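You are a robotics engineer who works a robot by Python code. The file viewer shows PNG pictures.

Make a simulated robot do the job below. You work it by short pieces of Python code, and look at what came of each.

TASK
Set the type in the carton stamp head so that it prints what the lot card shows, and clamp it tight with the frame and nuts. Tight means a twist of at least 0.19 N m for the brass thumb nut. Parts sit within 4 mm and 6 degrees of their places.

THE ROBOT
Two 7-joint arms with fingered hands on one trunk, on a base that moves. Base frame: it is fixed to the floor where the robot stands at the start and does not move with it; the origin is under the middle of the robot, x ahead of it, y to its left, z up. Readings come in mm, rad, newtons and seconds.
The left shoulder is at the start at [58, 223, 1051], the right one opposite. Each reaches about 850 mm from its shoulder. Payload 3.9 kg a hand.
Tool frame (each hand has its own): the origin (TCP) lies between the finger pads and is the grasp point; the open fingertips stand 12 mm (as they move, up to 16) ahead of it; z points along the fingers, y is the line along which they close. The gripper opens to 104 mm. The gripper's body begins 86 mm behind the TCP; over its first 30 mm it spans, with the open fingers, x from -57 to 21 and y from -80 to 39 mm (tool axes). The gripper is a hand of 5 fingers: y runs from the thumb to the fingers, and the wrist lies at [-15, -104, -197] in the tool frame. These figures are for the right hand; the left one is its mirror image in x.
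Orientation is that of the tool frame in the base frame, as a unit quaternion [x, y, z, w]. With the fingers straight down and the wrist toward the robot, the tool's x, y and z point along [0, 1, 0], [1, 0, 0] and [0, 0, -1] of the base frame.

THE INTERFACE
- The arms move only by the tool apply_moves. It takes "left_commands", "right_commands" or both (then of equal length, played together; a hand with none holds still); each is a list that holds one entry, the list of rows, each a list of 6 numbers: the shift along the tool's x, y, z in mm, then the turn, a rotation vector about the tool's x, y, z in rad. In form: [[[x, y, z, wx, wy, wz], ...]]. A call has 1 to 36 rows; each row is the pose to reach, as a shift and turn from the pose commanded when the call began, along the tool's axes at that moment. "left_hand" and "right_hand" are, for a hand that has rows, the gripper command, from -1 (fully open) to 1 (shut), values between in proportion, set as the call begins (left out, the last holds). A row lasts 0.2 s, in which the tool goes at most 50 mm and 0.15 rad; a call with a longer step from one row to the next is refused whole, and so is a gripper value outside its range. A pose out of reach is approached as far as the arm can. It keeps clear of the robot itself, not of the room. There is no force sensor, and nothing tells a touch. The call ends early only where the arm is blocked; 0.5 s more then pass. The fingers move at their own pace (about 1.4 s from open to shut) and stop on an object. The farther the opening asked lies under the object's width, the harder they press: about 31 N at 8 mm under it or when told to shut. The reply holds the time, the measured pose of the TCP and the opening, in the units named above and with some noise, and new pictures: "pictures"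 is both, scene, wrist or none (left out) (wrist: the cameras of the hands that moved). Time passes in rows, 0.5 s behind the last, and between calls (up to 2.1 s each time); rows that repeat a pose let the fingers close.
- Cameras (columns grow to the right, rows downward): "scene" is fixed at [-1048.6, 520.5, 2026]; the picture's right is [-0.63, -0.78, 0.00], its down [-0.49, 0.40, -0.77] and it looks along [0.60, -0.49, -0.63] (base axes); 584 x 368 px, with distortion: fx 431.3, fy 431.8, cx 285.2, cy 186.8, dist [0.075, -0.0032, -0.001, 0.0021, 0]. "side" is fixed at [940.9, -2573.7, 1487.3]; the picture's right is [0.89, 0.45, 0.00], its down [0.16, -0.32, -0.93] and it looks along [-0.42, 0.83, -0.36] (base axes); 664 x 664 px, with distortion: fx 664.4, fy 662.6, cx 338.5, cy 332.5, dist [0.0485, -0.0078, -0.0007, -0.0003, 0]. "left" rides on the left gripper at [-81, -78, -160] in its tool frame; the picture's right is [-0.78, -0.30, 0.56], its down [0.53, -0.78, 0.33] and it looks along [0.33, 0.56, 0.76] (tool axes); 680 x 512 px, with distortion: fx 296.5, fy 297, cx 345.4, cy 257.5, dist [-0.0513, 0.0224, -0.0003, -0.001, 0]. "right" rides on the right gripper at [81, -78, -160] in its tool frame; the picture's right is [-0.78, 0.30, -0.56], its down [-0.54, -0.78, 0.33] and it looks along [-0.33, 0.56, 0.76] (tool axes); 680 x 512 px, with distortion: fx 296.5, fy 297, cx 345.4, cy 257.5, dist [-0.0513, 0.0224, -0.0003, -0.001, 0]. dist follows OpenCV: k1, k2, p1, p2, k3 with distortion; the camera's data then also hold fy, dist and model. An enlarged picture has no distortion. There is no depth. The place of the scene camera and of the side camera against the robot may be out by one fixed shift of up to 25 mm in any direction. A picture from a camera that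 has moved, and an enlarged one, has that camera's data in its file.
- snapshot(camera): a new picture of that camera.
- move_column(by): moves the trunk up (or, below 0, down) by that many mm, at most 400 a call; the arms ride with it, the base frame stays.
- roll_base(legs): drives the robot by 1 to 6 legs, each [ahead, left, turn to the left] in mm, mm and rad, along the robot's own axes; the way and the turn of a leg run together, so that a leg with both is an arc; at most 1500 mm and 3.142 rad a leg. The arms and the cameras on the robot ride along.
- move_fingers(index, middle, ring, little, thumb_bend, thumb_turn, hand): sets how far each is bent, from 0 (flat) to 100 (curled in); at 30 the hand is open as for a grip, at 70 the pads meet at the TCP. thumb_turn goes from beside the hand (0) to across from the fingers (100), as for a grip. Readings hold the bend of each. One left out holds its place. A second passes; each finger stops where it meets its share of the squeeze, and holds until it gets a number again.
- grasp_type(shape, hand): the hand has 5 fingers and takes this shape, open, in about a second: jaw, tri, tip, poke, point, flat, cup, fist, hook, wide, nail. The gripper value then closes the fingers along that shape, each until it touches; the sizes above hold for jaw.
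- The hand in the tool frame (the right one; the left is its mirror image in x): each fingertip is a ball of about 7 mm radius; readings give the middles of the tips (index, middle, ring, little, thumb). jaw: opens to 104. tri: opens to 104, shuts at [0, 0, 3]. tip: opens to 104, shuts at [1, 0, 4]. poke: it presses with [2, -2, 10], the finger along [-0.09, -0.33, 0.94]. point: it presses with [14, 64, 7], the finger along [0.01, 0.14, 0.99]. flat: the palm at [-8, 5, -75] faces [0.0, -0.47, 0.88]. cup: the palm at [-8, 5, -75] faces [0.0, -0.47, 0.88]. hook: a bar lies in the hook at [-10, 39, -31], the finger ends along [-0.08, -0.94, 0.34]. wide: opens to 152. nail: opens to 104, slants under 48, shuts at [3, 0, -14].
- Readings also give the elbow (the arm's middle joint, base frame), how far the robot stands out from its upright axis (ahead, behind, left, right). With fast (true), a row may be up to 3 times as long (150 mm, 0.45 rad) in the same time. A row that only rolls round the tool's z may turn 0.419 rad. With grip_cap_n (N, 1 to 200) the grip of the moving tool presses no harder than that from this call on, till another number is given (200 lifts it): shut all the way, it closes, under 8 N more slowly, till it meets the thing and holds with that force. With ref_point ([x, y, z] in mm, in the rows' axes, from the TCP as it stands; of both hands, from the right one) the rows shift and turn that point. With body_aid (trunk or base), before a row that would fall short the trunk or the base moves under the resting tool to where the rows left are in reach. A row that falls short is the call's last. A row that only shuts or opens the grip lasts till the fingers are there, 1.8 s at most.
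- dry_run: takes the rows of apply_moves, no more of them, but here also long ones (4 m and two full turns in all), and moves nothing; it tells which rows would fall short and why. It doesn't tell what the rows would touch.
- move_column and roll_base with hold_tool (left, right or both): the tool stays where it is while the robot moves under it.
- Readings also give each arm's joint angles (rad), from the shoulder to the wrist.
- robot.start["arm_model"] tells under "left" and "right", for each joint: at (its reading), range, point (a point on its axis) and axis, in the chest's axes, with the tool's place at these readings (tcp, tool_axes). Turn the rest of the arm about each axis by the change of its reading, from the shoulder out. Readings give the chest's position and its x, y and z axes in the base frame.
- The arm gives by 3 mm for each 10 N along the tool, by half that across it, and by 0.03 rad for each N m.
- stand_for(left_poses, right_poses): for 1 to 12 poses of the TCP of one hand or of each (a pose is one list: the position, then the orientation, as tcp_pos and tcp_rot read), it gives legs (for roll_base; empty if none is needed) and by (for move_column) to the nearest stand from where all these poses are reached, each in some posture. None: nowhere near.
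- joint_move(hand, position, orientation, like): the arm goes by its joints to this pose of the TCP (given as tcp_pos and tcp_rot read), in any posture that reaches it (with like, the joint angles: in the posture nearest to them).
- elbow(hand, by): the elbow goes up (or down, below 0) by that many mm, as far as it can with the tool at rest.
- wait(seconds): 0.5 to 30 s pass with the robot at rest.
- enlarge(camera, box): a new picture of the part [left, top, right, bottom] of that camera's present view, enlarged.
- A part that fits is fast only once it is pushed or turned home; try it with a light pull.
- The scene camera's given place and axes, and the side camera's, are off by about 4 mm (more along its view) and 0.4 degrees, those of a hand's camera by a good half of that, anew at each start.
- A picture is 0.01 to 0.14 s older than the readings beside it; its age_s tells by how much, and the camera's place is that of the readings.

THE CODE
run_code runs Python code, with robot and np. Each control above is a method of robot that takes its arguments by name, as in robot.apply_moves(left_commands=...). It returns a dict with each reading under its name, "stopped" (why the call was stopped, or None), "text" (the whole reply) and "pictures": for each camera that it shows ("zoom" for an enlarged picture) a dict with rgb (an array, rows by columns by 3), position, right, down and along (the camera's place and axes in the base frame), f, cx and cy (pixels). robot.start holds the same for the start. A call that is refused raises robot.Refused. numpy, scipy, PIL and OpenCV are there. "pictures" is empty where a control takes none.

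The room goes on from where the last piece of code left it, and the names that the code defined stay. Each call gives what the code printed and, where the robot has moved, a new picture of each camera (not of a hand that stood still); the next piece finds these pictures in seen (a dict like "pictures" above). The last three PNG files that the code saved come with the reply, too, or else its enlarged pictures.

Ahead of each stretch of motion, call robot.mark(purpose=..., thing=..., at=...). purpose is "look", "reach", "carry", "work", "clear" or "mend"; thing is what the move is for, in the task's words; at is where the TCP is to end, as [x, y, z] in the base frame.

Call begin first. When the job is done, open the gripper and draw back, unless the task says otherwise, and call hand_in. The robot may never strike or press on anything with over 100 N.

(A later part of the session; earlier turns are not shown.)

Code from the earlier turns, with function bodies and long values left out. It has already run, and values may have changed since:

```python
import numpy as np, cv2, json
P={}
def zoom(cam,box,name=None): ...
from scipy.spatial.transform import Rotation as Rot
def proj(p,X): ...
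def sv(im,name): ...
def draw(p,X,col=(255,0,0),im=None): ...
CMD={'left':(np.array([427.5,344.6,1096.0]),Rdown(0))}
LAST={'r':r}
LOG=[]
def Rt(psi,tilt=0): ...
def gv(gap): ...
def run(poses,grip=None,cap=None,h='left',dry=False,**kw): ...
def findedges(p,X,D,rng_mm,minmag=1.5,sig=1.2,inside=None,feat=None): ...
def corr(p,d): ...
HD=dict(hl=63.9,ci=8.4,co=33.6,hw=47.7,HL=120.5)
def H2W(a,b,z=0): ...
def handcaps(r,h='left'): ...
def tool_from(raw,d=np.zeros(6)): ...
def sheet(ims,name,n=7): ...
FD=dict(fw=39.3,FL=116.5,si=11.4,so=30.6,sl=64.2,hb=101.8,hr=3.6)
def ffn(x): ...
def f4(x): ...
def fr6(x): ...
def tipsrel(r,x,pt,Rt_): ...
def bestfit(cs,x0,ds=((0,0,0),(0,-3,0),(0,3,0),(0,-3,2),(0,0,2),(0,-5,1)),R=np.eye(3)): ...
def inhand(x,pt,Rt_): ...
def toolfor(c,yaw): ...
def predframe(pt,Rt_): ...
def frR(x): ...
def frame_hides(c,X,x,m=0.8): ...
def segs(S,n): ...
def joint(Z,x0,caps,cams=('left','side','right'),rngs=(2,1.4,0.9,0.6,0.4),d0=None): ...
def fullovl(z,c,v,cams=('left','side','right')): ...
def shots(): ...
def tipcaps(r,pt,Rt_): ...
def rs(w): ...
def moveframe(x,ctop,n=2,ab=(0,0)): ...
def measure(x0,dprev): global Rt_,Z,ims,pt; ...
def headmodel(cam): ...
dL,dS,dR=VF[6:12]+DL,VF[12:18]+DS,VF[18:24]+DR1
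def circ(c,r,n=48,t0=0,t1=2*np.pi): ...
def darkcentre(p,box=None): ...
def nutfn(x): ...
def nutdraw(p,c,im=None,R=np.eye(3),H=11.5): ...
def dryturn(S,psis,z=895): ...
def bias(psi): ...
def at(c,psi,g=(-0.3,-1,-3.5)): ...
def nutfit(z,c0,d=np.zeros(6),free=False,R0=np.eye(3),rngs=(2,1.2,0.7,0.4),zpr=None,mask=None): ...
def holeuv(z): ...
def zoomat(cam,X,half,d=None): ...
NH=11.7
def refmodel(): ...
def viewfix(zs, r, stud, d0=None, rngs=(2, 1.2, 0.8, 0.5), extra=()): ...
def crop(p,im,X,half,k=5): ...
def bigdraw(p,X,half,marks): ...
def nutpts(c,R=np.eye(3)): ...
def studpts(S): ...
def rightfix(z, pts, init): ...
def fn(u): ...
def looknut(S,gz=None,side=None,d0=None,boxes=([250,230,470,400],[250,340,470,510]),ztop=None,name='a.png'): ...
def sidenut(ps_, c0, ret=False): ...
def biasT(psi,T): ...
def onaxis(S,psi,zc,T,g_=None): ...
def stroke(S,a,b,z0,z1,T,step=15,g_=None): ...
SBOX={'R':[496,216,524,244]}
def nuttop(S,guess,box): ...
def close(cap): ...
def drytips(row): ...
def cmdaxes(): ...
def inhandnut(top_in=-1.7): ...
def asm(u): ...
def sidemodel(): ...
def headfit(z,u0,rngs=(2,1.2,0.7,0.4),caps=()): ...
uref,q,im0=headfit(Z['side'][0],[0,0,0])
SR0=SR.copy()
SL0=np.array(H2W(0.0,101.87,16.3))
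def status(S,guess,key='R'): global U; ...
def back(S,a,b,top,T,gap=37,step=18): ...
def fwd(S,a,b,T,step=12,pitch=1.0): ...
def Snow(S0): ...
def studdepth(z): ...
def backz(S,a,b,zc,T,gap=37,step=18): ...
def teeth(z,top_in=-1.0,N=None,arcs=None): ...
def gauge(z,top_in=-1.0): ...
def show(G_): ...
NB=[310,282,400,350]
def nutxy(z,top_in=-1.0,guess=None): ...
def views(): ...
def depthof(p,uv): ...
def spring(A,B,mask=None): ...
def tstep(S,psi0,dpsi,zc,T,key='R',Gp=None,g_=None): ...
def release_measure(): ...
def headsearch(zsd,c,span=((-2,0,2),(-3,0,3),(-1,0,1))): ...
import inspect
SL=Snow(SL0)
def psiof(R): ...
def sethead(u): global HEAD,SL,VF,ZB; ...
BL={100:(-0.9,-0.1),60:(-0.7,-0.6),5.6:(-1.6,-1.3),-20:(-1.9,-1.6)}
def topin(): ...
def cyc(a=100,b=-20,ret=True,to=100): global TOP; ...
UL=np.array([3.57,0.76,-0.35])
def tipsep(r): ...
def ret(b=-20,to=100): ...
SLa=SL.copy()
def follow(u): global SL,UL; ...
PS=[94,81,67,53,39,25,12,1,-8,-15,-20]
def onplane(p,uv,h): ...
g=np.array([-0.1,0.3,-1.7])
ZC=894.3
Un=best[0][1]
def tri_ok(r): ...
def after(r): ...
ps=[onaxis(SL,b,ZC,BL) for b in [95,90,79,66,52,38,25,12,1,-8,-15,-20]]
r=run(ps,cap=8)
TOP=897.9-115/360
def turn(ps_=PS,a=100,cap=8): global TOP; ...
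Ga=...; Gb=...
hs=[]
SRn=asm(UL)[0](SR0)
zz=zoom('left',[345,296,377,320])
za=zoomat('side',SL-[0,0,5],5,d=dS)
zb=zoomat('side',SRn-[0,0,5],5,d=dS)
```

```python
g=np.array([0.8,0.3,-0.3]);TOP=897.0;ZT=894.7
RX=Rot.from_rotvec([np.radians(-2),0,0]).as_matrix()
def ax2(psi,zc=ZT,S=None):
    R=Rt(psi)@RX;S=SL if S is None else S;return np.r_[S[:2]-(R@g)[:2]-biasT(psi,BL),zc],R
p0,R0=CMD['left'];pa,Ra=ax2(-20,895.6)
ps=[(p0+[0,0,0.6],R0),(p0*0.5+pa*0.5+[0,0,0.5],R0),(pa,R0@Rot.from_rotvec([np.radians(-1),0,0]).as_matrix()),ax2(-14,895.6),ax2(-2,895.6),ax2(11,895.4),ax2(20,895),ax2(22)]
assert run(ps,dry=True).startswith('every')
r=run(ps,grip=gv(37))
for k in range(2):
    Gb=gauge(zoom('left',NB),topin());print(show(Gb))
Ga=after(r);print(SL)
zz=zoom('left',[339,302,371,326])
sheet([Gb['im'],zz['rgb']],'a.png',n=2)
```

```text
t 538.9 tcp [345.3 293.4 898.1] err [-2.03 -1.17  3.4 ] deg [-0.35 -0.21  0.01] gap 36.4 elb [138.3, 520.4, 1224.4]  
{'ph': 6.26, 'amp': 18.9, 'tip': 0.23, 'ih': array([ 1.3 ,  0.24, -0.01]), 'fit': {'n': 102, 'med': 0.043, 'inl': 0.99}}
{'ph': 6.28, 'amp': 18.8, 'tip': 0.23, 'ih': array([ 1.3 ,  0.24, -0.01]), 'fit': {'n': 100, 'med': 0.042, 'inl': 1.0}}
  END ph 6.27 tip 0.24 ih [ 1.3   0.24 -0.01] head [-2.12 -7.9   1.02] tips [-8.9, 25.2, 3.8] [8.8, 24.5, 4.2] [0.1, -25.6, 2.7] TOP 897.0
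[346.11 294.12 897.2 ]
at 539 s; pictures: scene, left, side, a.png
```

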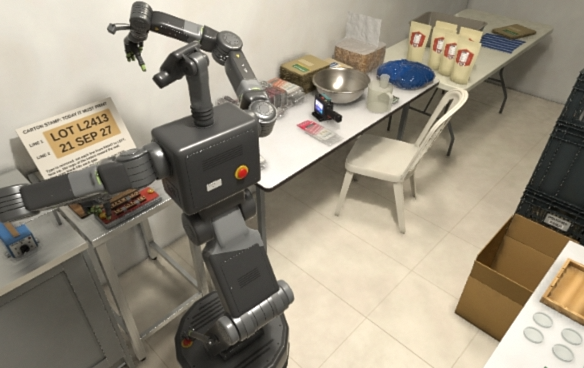

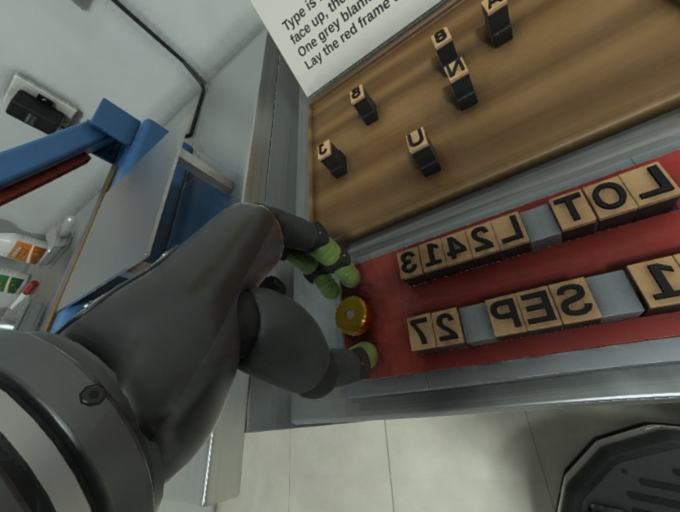

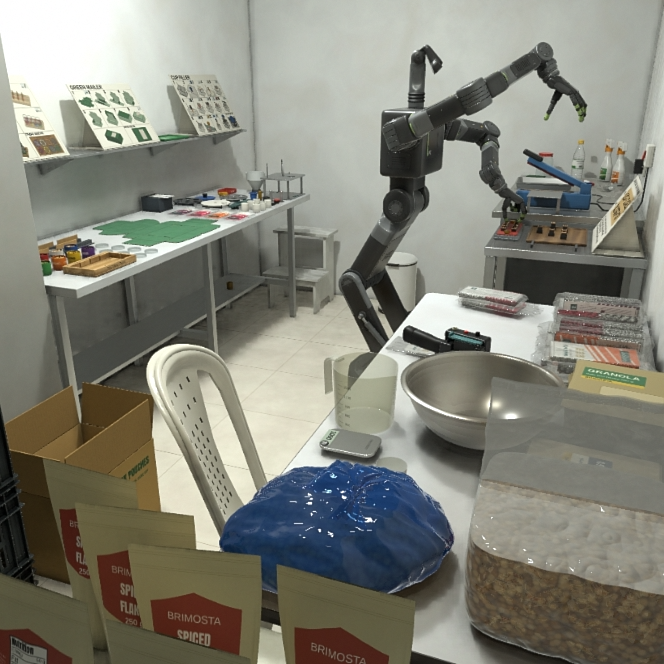

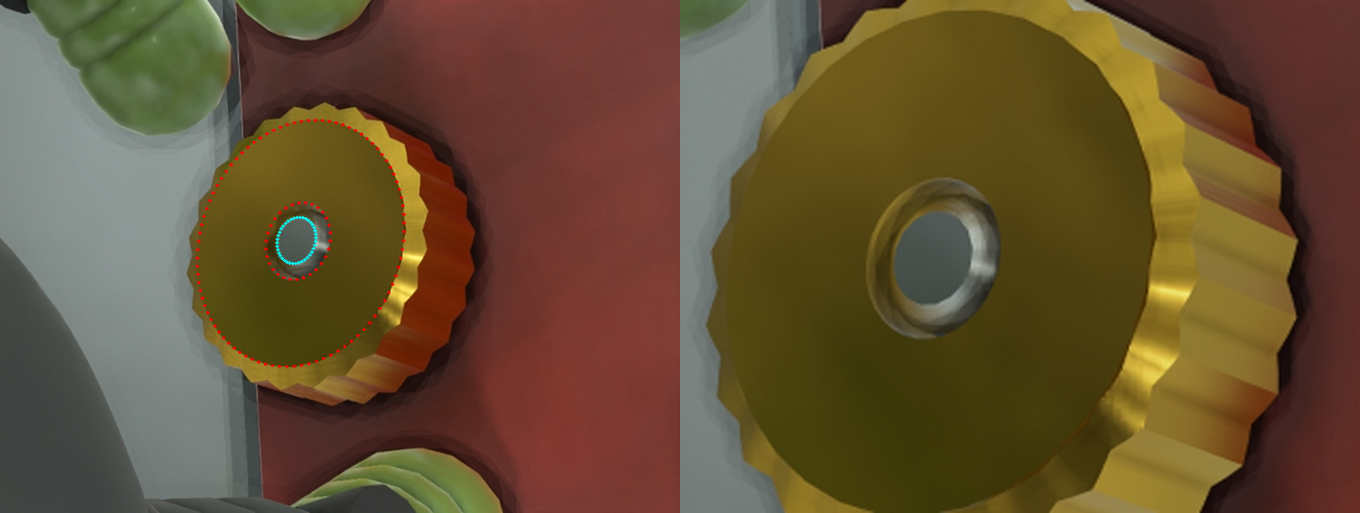

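```python
follow(Ga['u']*0.5+UL*0.5);SLa[:2]+=np.array(CMD['left'][0][:2]-ax2(22)[0][:2]);follow(UL)
def after(r,fol=False):
    Ga=gauge(zoom('left',NB),topin());zsd=zoom('side',SBOX['R']);u,q,imh=headfit(zsd,UL+uref,caps=handcaps(r),rngs=(1.5,1,0.6,0.4));Ga['u']=u-uref;Ga['side']=zsd;Ga['imh']=imh
    t=r['left_fingertips'];print('  ph',Ga['ph'],'amp',Ga['amp'],'tip',Ga['tip'],'ih',Ga['ih'],'head',(u-uref).round(2),'tips',t[0],t[1],t[4])
    return Ga
r=run([CMD['left']]*2,grip=1,cap=200);Gc=after(r)
def tw(a,b): return after(run([ax2(a+(b-a)*f) for f in (0.3,0.7,1)]))
Gd=tw(22,10)
sheet([Gc['im'],Gd['im'],cv2.resize(Gd['imh'],(680,680))[:513]],'a.png',n=2)
```

```text
t 540.5 tcp [345.6 294.4 897. ] err [-1.73 -0.17  2.3 ] deg [-0.44 -0.15  0.01] gap 16.8 elb [136.9, 519.5, 1224.0]  
  ph 5.32 amp 6.4 tip 0.23 ih [2.   1.12 0.01] head [-2.17 -7.84  1.05] tips [-9.2, 14.5, 2.8] [8.5, 15.2, 4.2] [0.0, -14.7, 3.6]
t 541.6 tcp [345.1 293.3 897.3] err [-2.21 -1.51  2.6 ] deg [-0.12  0.28  0.06] gap 14.7 elb [117.4, 529.6, 1232.6]  
  ph 5.87 amp 8.8 tip 0.18 ih [1.19 0.76 0.02] head [-2.16 -7.9   1.08] tips [-9.4, 15.2, 3.1] [8.3, 14.9, 4.7] [-4.0, -14.6, 2.4]
at 542 s; pictures: scene, left, side, a.png
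```

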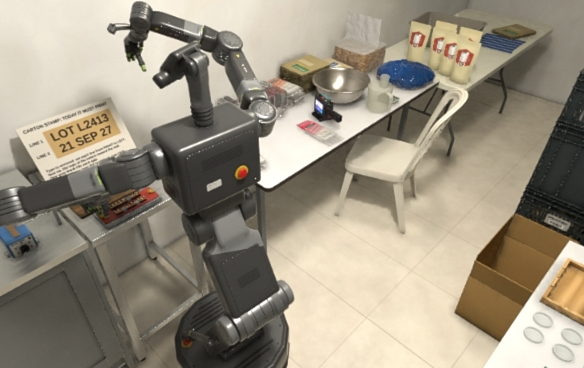

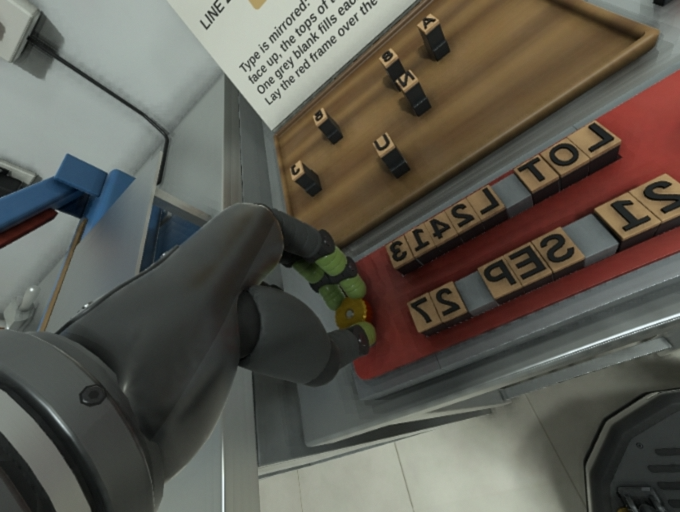

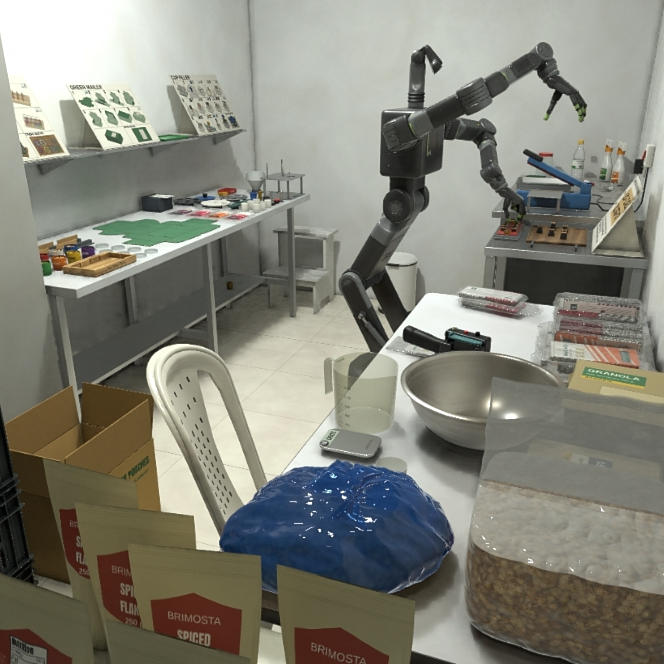

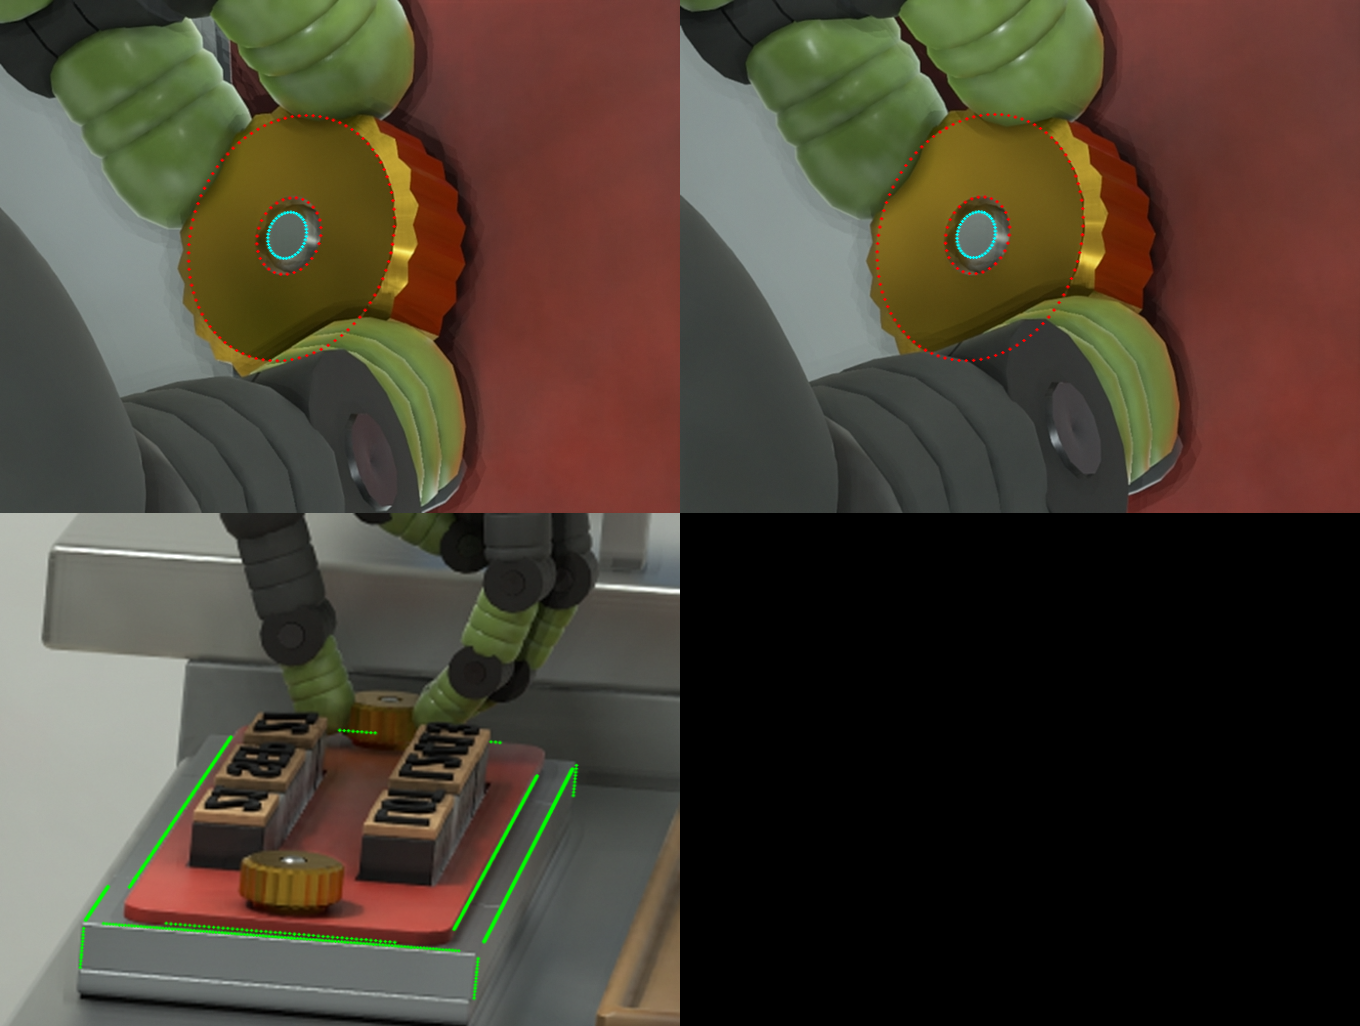

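```python
for i,(c,m,j) in enumerate(LOG):
    if i>len(LOG)-95 and (c[0][1]<120 and 893<c[0][2]<894 or i>len(LOG)-5):
        print(i,c[0].round(1),round(psiof(c[1])),(m[0]-c[0]).round(1),np.degrees(Rot.from_matrix(m[1]@c[1].T).as_rotvec()).round(2))
raw=robot.snapshot(camera='left')['pictures']['left'];pt,R_=tool_from(raw);print(np.degrees(Rot.from_matrix(R_@CMD['left'][1].T).as_rotvec()))
```

```text
167 [372.6 101.3 893.8] -35 [-0.1 -2.2  2.7] [-0.1  -0.31 -0.08]
168 [366.9  97.1 893.8] 75 [-0.4 -0.8  3.6] [-0.14 -0.21  0.07]
169 [366.9  97.1 893.8] 75 [-1.1 -1.7  2.3] [0.01 0.11 0.07]
170 [369.7  95.6 893.5] -35 [0.  0.1 3.3] [ 0.   -0.26  0.03]
171 [366.9  97.1 893.4] 75 [-0.7 -2.   2.3] [-0.23  0.03  0.07]
172 [366.9  97.1 893.4] 75 [-0.2 -1.8  2.5] [-0.11  0.01 -0.06]
173 [369.7  95.6 893.1] -35 [0.7 0.3 3.3] [ 0.   -0.26  0.28]
174 [366.9  97.1 893.1] 75 [-1.4 -1.4  3.3] [-0.13 -0.1   0.18]
175 [366.9  97.1 893.1] 75 [-1.3 -1.   3.5] [-0.03 -0.23  0.18]
181 [366.5  96.8 893.3] 75 [-0.  -1.8  2.6] [ 0.08 -0.24  0.05]
182 [366.5  96.8 893.3] 75 [-1.1 -0.6  3.9] [ 0.1  -0.13  0.05]
183 [369.3  95.3 893.3] -35 [0.4 0.7 3.2] [ 0.   -0.26 -0.08]
184 [367.6  96.6 893.3] 35 [-0.3 -1.   3. ] [-0.11 -0.2   0.08]
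185 [367.6  96.6 893.3] 35 [-1.1 -0.9  2.4] [-0.05 -0.1  -0.03]
186 [368.1  96.6 893.3] 23 [-2.4 -0.2  2.4] [0.16 0.03 0.26]
187 [368.7  96.6 893.3] 11 [-2.2  2.6  2.3] [ 0.19 -0.31  0.61]
188 [369.   96.4 893.3] -1 [-0.5  2.   2.7] [ 0.16 -0.49  0.51]
189 [369.   96.4 893.3] -1 [ 0.9 -1.6  3.4] [-0.   -0.16 -0.13]
190 [370.6  94.4 893.3] -1 [-0.  -0.9  2.3] [ 0.08 -0.08 -0.13]
191 [370.6  94.4 893.3] -1 [-0.7 -0.3  3.8] [ 0.08 -0.08 -0.13]
192 [370.6  94.1 893.3] -13 [0.3 1.2 2.8] [ 0.05 -0.25  0.34]
193 [370.6  93.9 893.3] -25 [0.7 1.9 2.2] [-0.01 -0.41  0.35]
194 [370.5  93.6 893.3] -37 [0.7 2.1 2.3] [ 0.1  -0.46  0.49]
195 [370.5  93.6 893.3] -37 [-0.8 -0.3  2.9] [-0.1  -0.31  0.08]
196 [369.2  94.6 893.3] 45 [-1.5 -0.8  3.5] [-0.13 -0.32  0.23]
197 [370.2  93.4 893.3] 45 [-0.7  0.1  3.1] [ 0.02 -0.26  0.08]
198 [370.2  93.4 893.3] 45 [-0.6 -0.   3.2] [ 0.12 -0.3   0.08]
199 [370.3  93.3 893.3] 33 [-2.4 -0.4  1.8] [ 0.3  -0.16  0.38]
200 [370.5  93.1 893.3] 21 [-1.9  1.7  2.9] [ 0.35 -0.1   0.51]
201 [370.5  93.1 893.3] 9 [-0.2 -5.9  3.1] [-0.06 -0.25  0.33]
202 [370.3  92.9 893.3] -3 [ 2.8 -3.6  3.8] [-0.1  -0.56 -0.24]
203 [370.3  92.9 893.3] -3 [-0.1 -0.2  3. ] [ 0.16 -0.17  0.08]
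204 [369.4 116.2 893.6] -3 [-0.5  0.5  3.3] [-0.   -0.16  0.  ]
205 [367.2 116.6 893.3] 75 [-1.2 -0.6  1.7] [-0.23  0.03  0.18]
206 [367.2 116.6 893.3] 75 [-1.4 -0.9  1.6] [0.01 0.11 0.18]
207 [370.4  99.5 893.3] 75 [-0.2  0.9  2.8] [ 0.23 -0.03  0.41]
208 [369.   96.5 893.3] 75 [0.1 0.4 2.5] [ 0.1  -0.13  0.18]
255 [348.2 301.4 894.3] -20 [ 0.7 -1.8  4.9] [ 0.08 -0.51 -0.2 ]
256 [347.3 294.6 894.7] 22 [-2.  -1.2  3.4] [-0.35 -0.21  0.01]
257 [347.3 294.6 894.7] 22 [-1.7 -0.2  2.3] [-0.44 -0.15  0.01]
258 [347.3 294.8 894.7] 10 [-2.2 -1.5  2.6] [-0.12  0.28  0.06]
[-0.07  0.2   0.16]
at 542 s; pictures: none, as the robot has not moved
```

```python
Ge=tw(10,0)
raw=robot.snapshot(camera='left')['pictures']['left'];pt,R_=tool_from(raw);print(np.degrees(Rot.from_matrix(R_@CMD['left'][1].T).as_rotvec()))
sheet([Ge['im'],cv2.resize(Ge['imh'],(680,680))[:513]],'a.png',n=2)
```

```text
t 542.7 tcp [345.5 293.7 897.4] err [-1.74 -1.36  2.7 ] deg [-0.01 -0.11  0.81] gap 14.9 elb [101.4, 537.1, 1240.3]  
  ph 6.2 amp 19.1 tip 0.11 ih [0.97 1.11 0.04] head [-1.71 -8.    0.87] tips [-9.4, 15.2, 3.1] [8.3, 14.9, 4.7] [-6.0, -13.4, 2.5]
[-0.02 -0.17  0.59]
at 543 s; pictures: scene, left, side, a.png
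```

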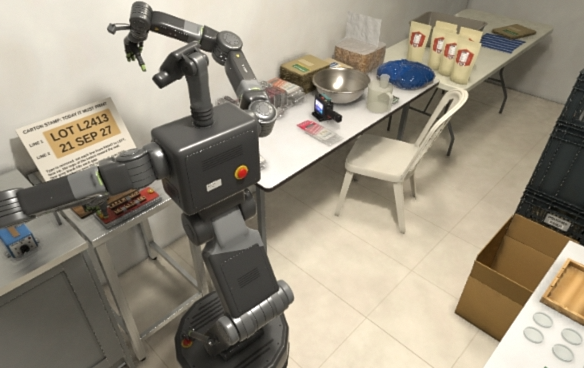

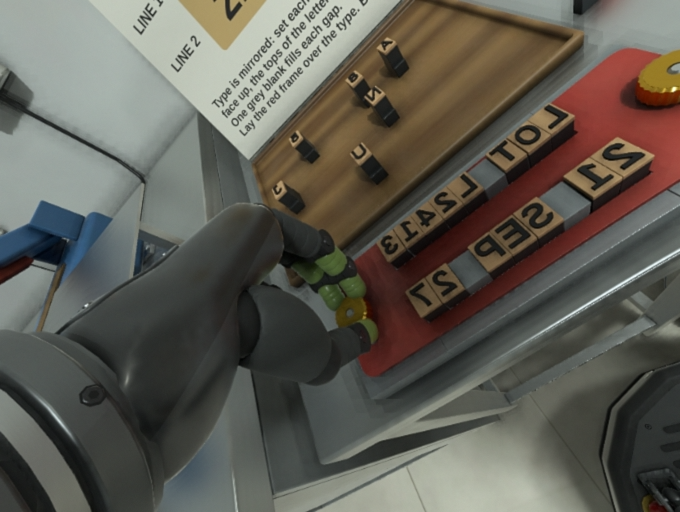

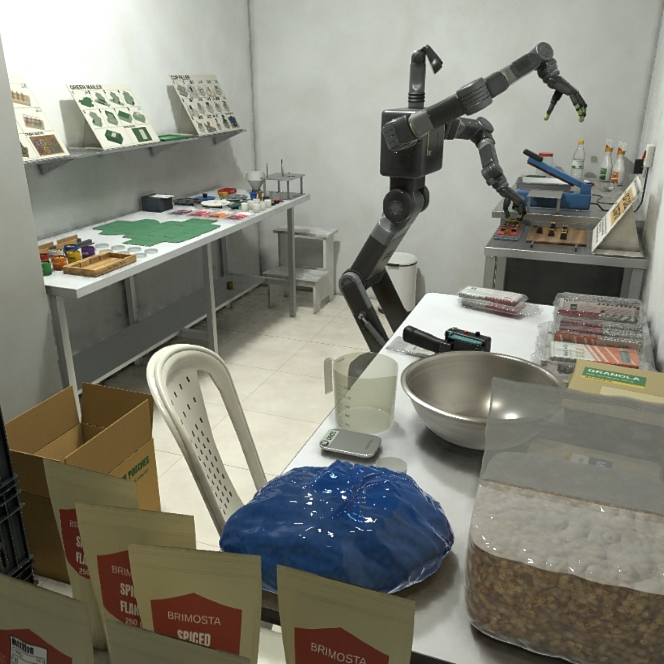

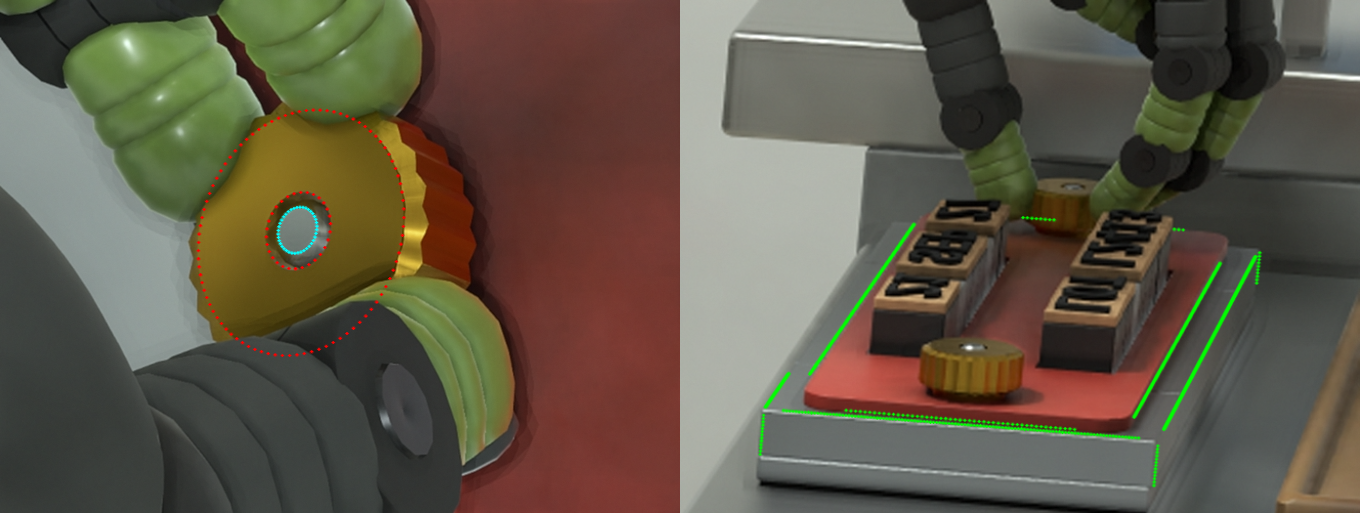

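```python
sethead(UL);follow(UL)
v_,Gf=release_measure()
Gf2=gauge(zoom('left',NB),topin());print(show(Gf2))
raw=robot.snapshot(camera='left')['pictures']['left'];pt,R_=tool_from(raw);print(np.degrees(Rot.from_matrix(R_@CMD['left'][1].T).as_rotvec()))
Ga=after(LAST['r'])
sheet([Gf2['im'],cv2.resize(Ga['imh'],(680,680))[:513]],'a.png',n=2)
```

```text
t 544.3 tcp [346.  292.8 898.6] err [-1.24 -2.26  3.9 ] deg [-0.08 -0.19 -0.  ] gap 38.1 elb [98.0, 535.8, 1242.7]  
  spring back in tool axes: mm [-1.16 -0.4  -0.52] deg [-0.01 -0.14  0.64] 221 0.132 twist 0.376
   {'ph': 5.67, 'amp': 17.9, 'tip': 0.2, 'ih': array([ 1.32,  0.49, -0.99]), 'fit': {'n': 103, 'med': 0.032, 'inl': 0.99}}
{'ph': 5.62, 'amp': 18.2, 'tip': 0.22, 'ih': array([1.84, 0.96, 0.03]), 'fit': {'n': 107, 'med': 0.05, 'inl': 0.98}}
[-0.16 -0.14  0.  ]
  ph 5.62 amp 18.1 tip 0.21 ih [1.85 0.97 0.03] head [-1.6  -8.04  0.78] tips [-7.9, 24.6, 4.5] [8.9, 25.8, 3.7] [-0.3, -25.8, 3.3]
at 544 s; pictures: scene, left, side, a.png
```

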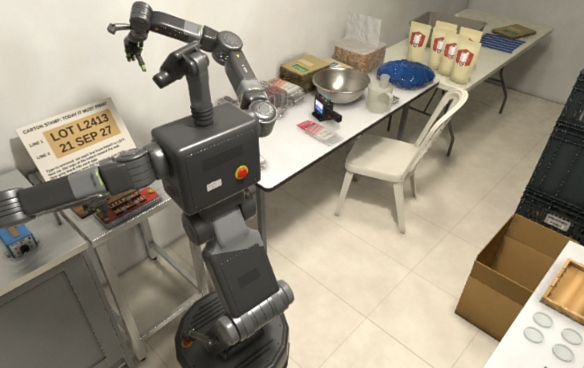

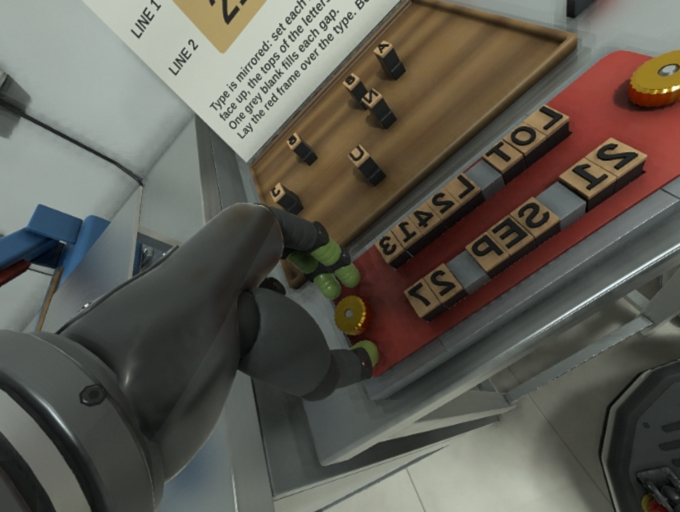

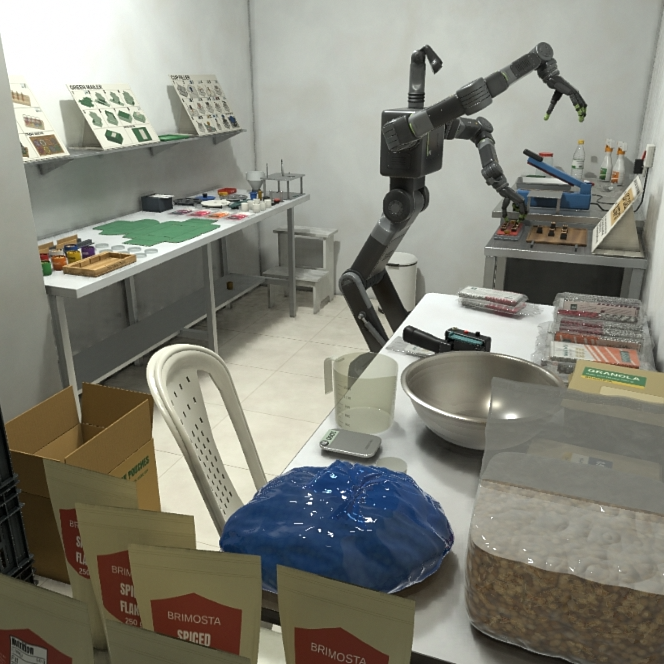

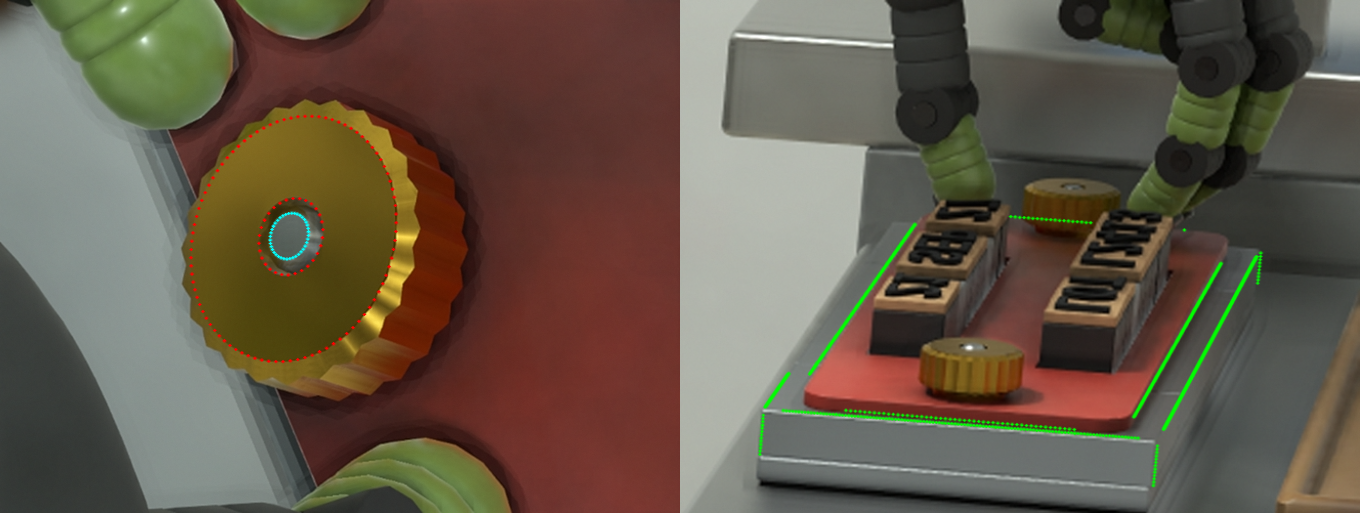

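```python
follow(Ga['u']);sethead(UL);follow(UL)
def avgzoom(cam,box,n=6):
    zs=[zoom(cam,box) for _ in range(n)];z=dict(zs[0]);z['rgb']=np.mean([q['rgb'] for q in zs],0).round().astype(np.uint8);return z
zA=avgzoom('side',SBOX['R']);print(zA['f'],zA['rgb'].shape)
zB=avgzoom('side',[508,224,516,232]);print(zB['f'],zB['rgb'].shape)
pA=corr(zA,dS);SLn,SRn=asm(UL)[0]([SL0,SR0])
def crop(p,X,half=50,gam=0.6):
    q=dict(p);q['rgb']=((p['rgb']/255.)**gam*255).astype(np.uint8);return q
marks=lambda S,top:[(np.r_[circ(np.r_[S[:2],top],10.69,24)[0],circ(np.r_[S[:2],top],3.34,12)[0],circ(np.r_[S[:2],top-NH],9,24)[0]],(255,0,0))]
q=crop(pA,None)
sheet([bigdraw(q,SLn-[0,0,6],70,[]),bigdraw(q,SRn-[0,0,6],75,[]),bigdraw(q,SLn-[0,0,6],70,marks(SLn,896.7)),bigdraw(q,SRn-[0,0,6],75,marks(SRn,896.7))],'a.png',n=2)
```

```text
10509.4 (664, 664, 3)
10509.4 (664, 664, 3)
at 544 s; pictures: a.png
```

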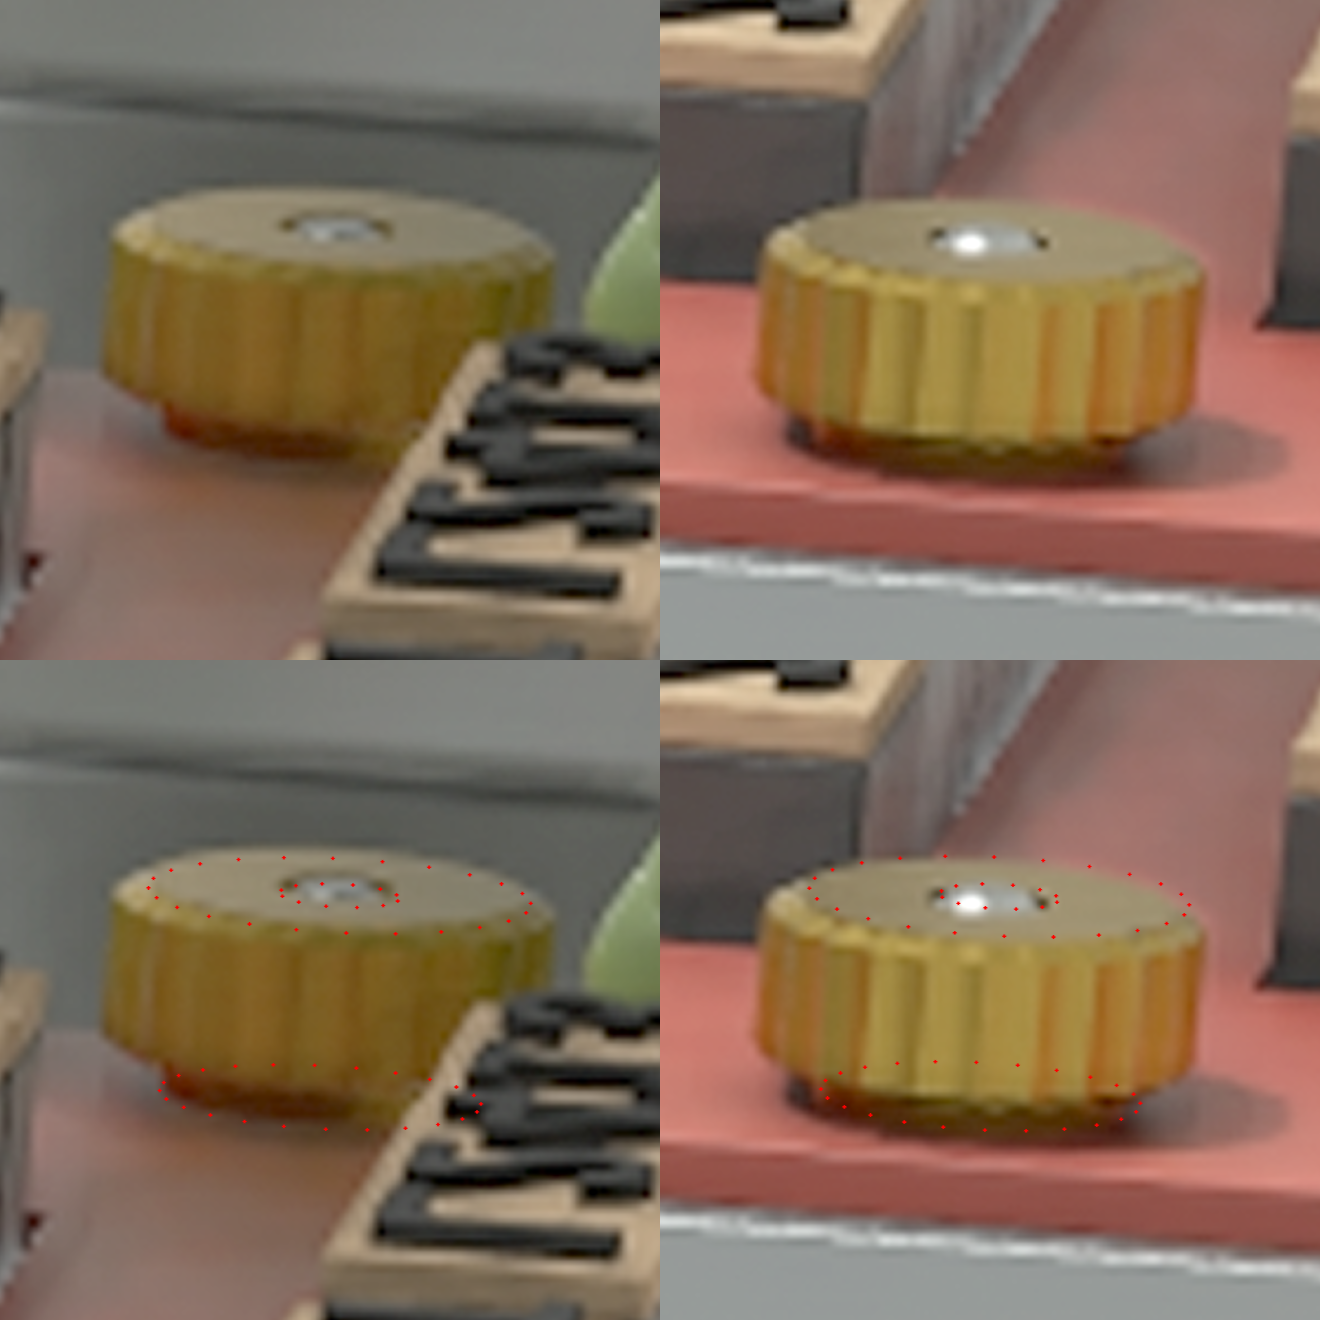

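```python
print(list(P.keys())[-40:]);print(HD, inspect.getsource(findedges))
def vres(p,A,B,n=40,rg=1.6):
    # vertical offset (mm) of the picture's edge from the model line A-B, by the mean profile
    X=A+(B-A)*np.linspace(0,1,n)[:,None];hs=np.linspace(-rg,rg,65);f=p['rgb'].astype(np.float32)
    uv=proj(p,(X[None]+hs[:,None,None]*np.array([0,0,1.])).reshape(-1,3)).reshape(65,n,2).astype(np.float32)
    W=cv2.remap(f,uv[...,0],uv[...,1],cv2.INTER_LINEAR).mean(1);gr=np.linalg.norm(np.gradient(W,axis=0),axis=1);k=gr>0.5*gr.max()
    i=gr.argmax();a=b=i
    while a>0 and k[a-1]:a-=1
    while b<64 and k[b+1]:b+=1
    return round(float((hs[a:b+1]*gr[a:b+1]).sum()/gr[a:b+1].sum()),2),round(float(gr.max()),1),X
hw,HL=HD['hw'],HD['HL'];FL=FD['FL']
E={'frame far R':((26,FL,4.13),(33,FL,4.13)),'frame far L':((-16,FL,4.13),(-13,FL,4.13)),'frame near':((-30,-FL,4.13),(30,-FL,4.13)),'head far R':((44,HL,0),(hw-1,HL,0)),'head near':((-40,-HL,0),(40,-HL,0))}
im=pA['rgb'].copy()
for k,(a,b) in E.items():
    o,m,X=vres(pA,H2W(*a),H2W(*b));print(k,o,m);im=draw(pA,X[::6],(0,255,0),im)
sv(cv2.resize(im[170:470,60:620],None,fx=2.4,fy=2.4,interpolation=cv2.INTER_CUBIC),'a.png')
```

```text
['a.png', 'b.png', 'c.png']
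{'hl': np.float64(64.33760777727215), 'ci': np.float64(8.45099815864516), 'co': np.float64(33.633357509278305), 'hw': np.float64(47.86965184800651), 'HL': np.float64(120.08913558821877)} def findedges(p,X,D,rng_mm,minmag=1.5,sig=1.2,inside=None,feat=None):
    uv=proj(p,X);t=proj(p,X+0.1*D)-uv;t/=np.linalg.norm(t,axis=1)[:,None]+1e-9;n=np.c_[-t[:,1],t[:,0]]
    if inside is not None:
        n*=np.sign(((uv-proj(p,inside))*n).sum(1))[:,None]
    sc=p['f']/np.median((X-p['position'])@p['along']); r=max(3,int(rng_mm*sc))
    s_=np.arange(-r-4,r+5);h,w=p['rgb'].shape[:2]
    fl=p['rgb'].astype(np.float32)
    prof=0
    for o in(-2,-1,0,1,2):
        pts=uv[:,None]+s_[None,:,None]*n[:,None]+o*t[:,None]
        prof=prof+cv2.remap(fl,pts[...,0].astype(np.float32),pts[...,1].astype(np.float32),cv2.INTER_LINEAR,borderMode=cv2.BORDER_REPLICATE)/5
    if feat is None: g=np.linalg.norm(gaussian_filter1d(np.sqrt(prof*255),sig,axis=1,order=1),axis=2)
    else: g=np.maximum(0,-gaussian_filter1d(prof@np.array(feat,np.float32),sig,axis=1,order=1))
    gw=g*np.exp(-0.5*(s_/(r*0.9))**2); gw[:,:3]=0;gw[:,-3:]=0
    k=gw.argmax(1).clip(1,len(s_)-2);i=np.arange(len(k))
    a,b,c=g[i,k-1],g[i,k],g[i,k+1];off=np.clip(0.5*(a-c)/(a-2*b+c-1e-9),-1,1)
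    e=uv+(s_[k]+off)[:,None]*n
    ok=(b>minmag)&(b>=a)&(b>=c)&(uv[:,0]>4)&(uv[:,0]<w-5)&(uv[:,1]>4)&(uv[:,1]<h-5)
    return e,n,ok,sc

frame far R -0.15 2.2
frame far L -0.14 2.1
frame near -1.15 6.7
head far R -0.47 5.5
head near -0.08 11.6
at 544 s; pictures: a.png
```

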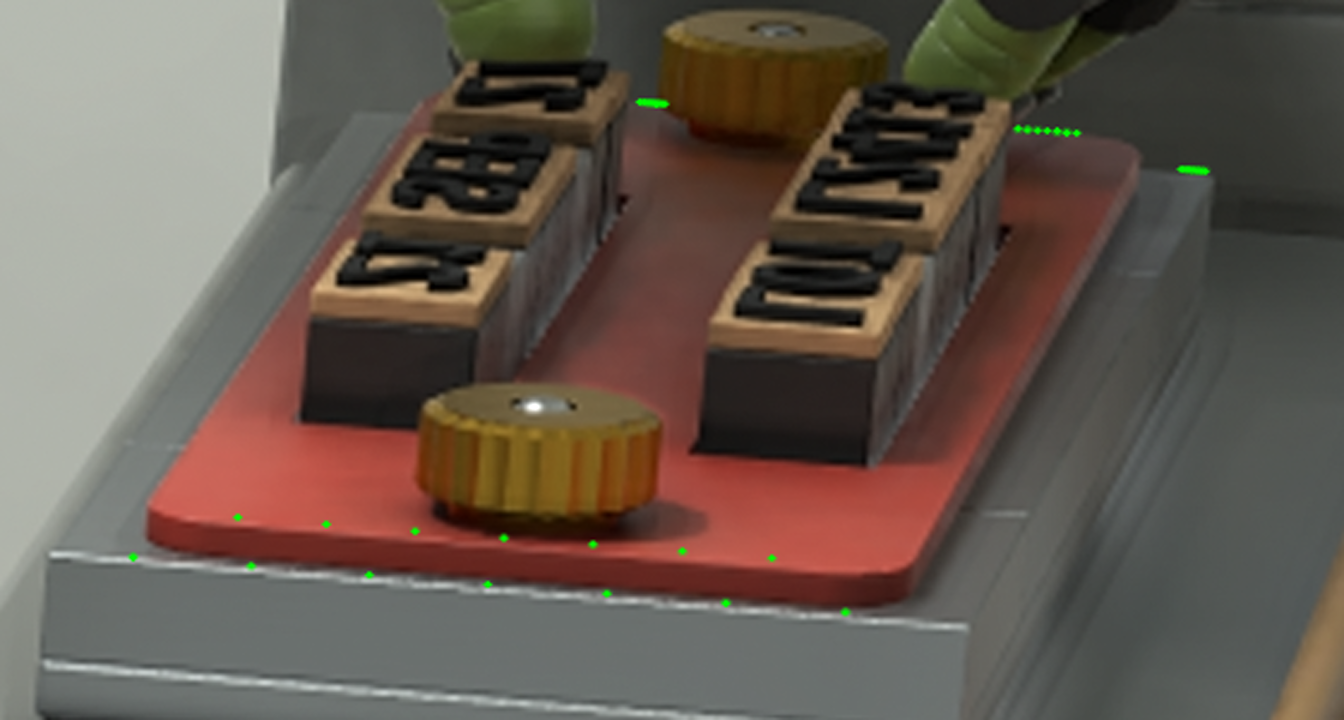

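```python
found=[]
def scan(o,name,dep=0):
    if isinstance(o,dict):
        if 'rgb' in o and 'f' in o:
            if o['f']>4000 and o['position'][1]<-2000: found.append((name,o))
            return
        if dep<3:
            for k,v in list(o.items())[:300]: scan(v,name+'[%r]'%(k,),dep+1)
    elif isinstance(o,(list,tuple)) and dep<3:
        for i,v in enumerate(o[:300]): scan(v,name+'[%d]'%i,dep+1)
for n,o in list(globals().items()):
    if not n.startswith('__') and n!='found': scan(o,n)
seen_=set();F=[]
for n,o in found:
    if id(o['rgb']) in seen_: continue
    seen_.add(id(o['rgb']));F.append((n,o))
print([(n,round(o['f'])) for n,o in F])
sheet([cv2.resize(o['rgb'],(330,330)) for n,o in F[:28]],'a.png',n=5)
```

```text
[("P['b.png']", 6203), ("P['c.png']", 10509), ('zs1', 10509), ('q', 10509), ('zb', 10509), ('za', 10509), ('zs2', 10509), ('zs3', 10509), ('pA', 10509), ('zs', 4906), ('zsc', 10509), ('zt', 10509), ('zt2', 10509), ('zs4', 10509), ('zfc', 6203), ('zsd', 10509), ('z3', 10509), ('zpre', 10509), ('zd', 10509), ("Z['side'][0]", 10509), ("zn['s1']", 10509), ("zn['s2']", 10509), ("zn['s3']", 10509), ("zn['s4']", 10509), ('zs0', 10509), ('ps_', 10509), ("Gs[1]['side']", 10509), ("Gs[2]['side']", 10509), ("Gs[3]['side']", 10509), ("Gs[4]['side']", 10509), ("Gc['side']", 10509), ("Gd['side']", 10509), ("Ga['side']", 10509), ("Ge['side']", 10509), ('zB', 10509)]
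at 544 s; pictures: a.png
```

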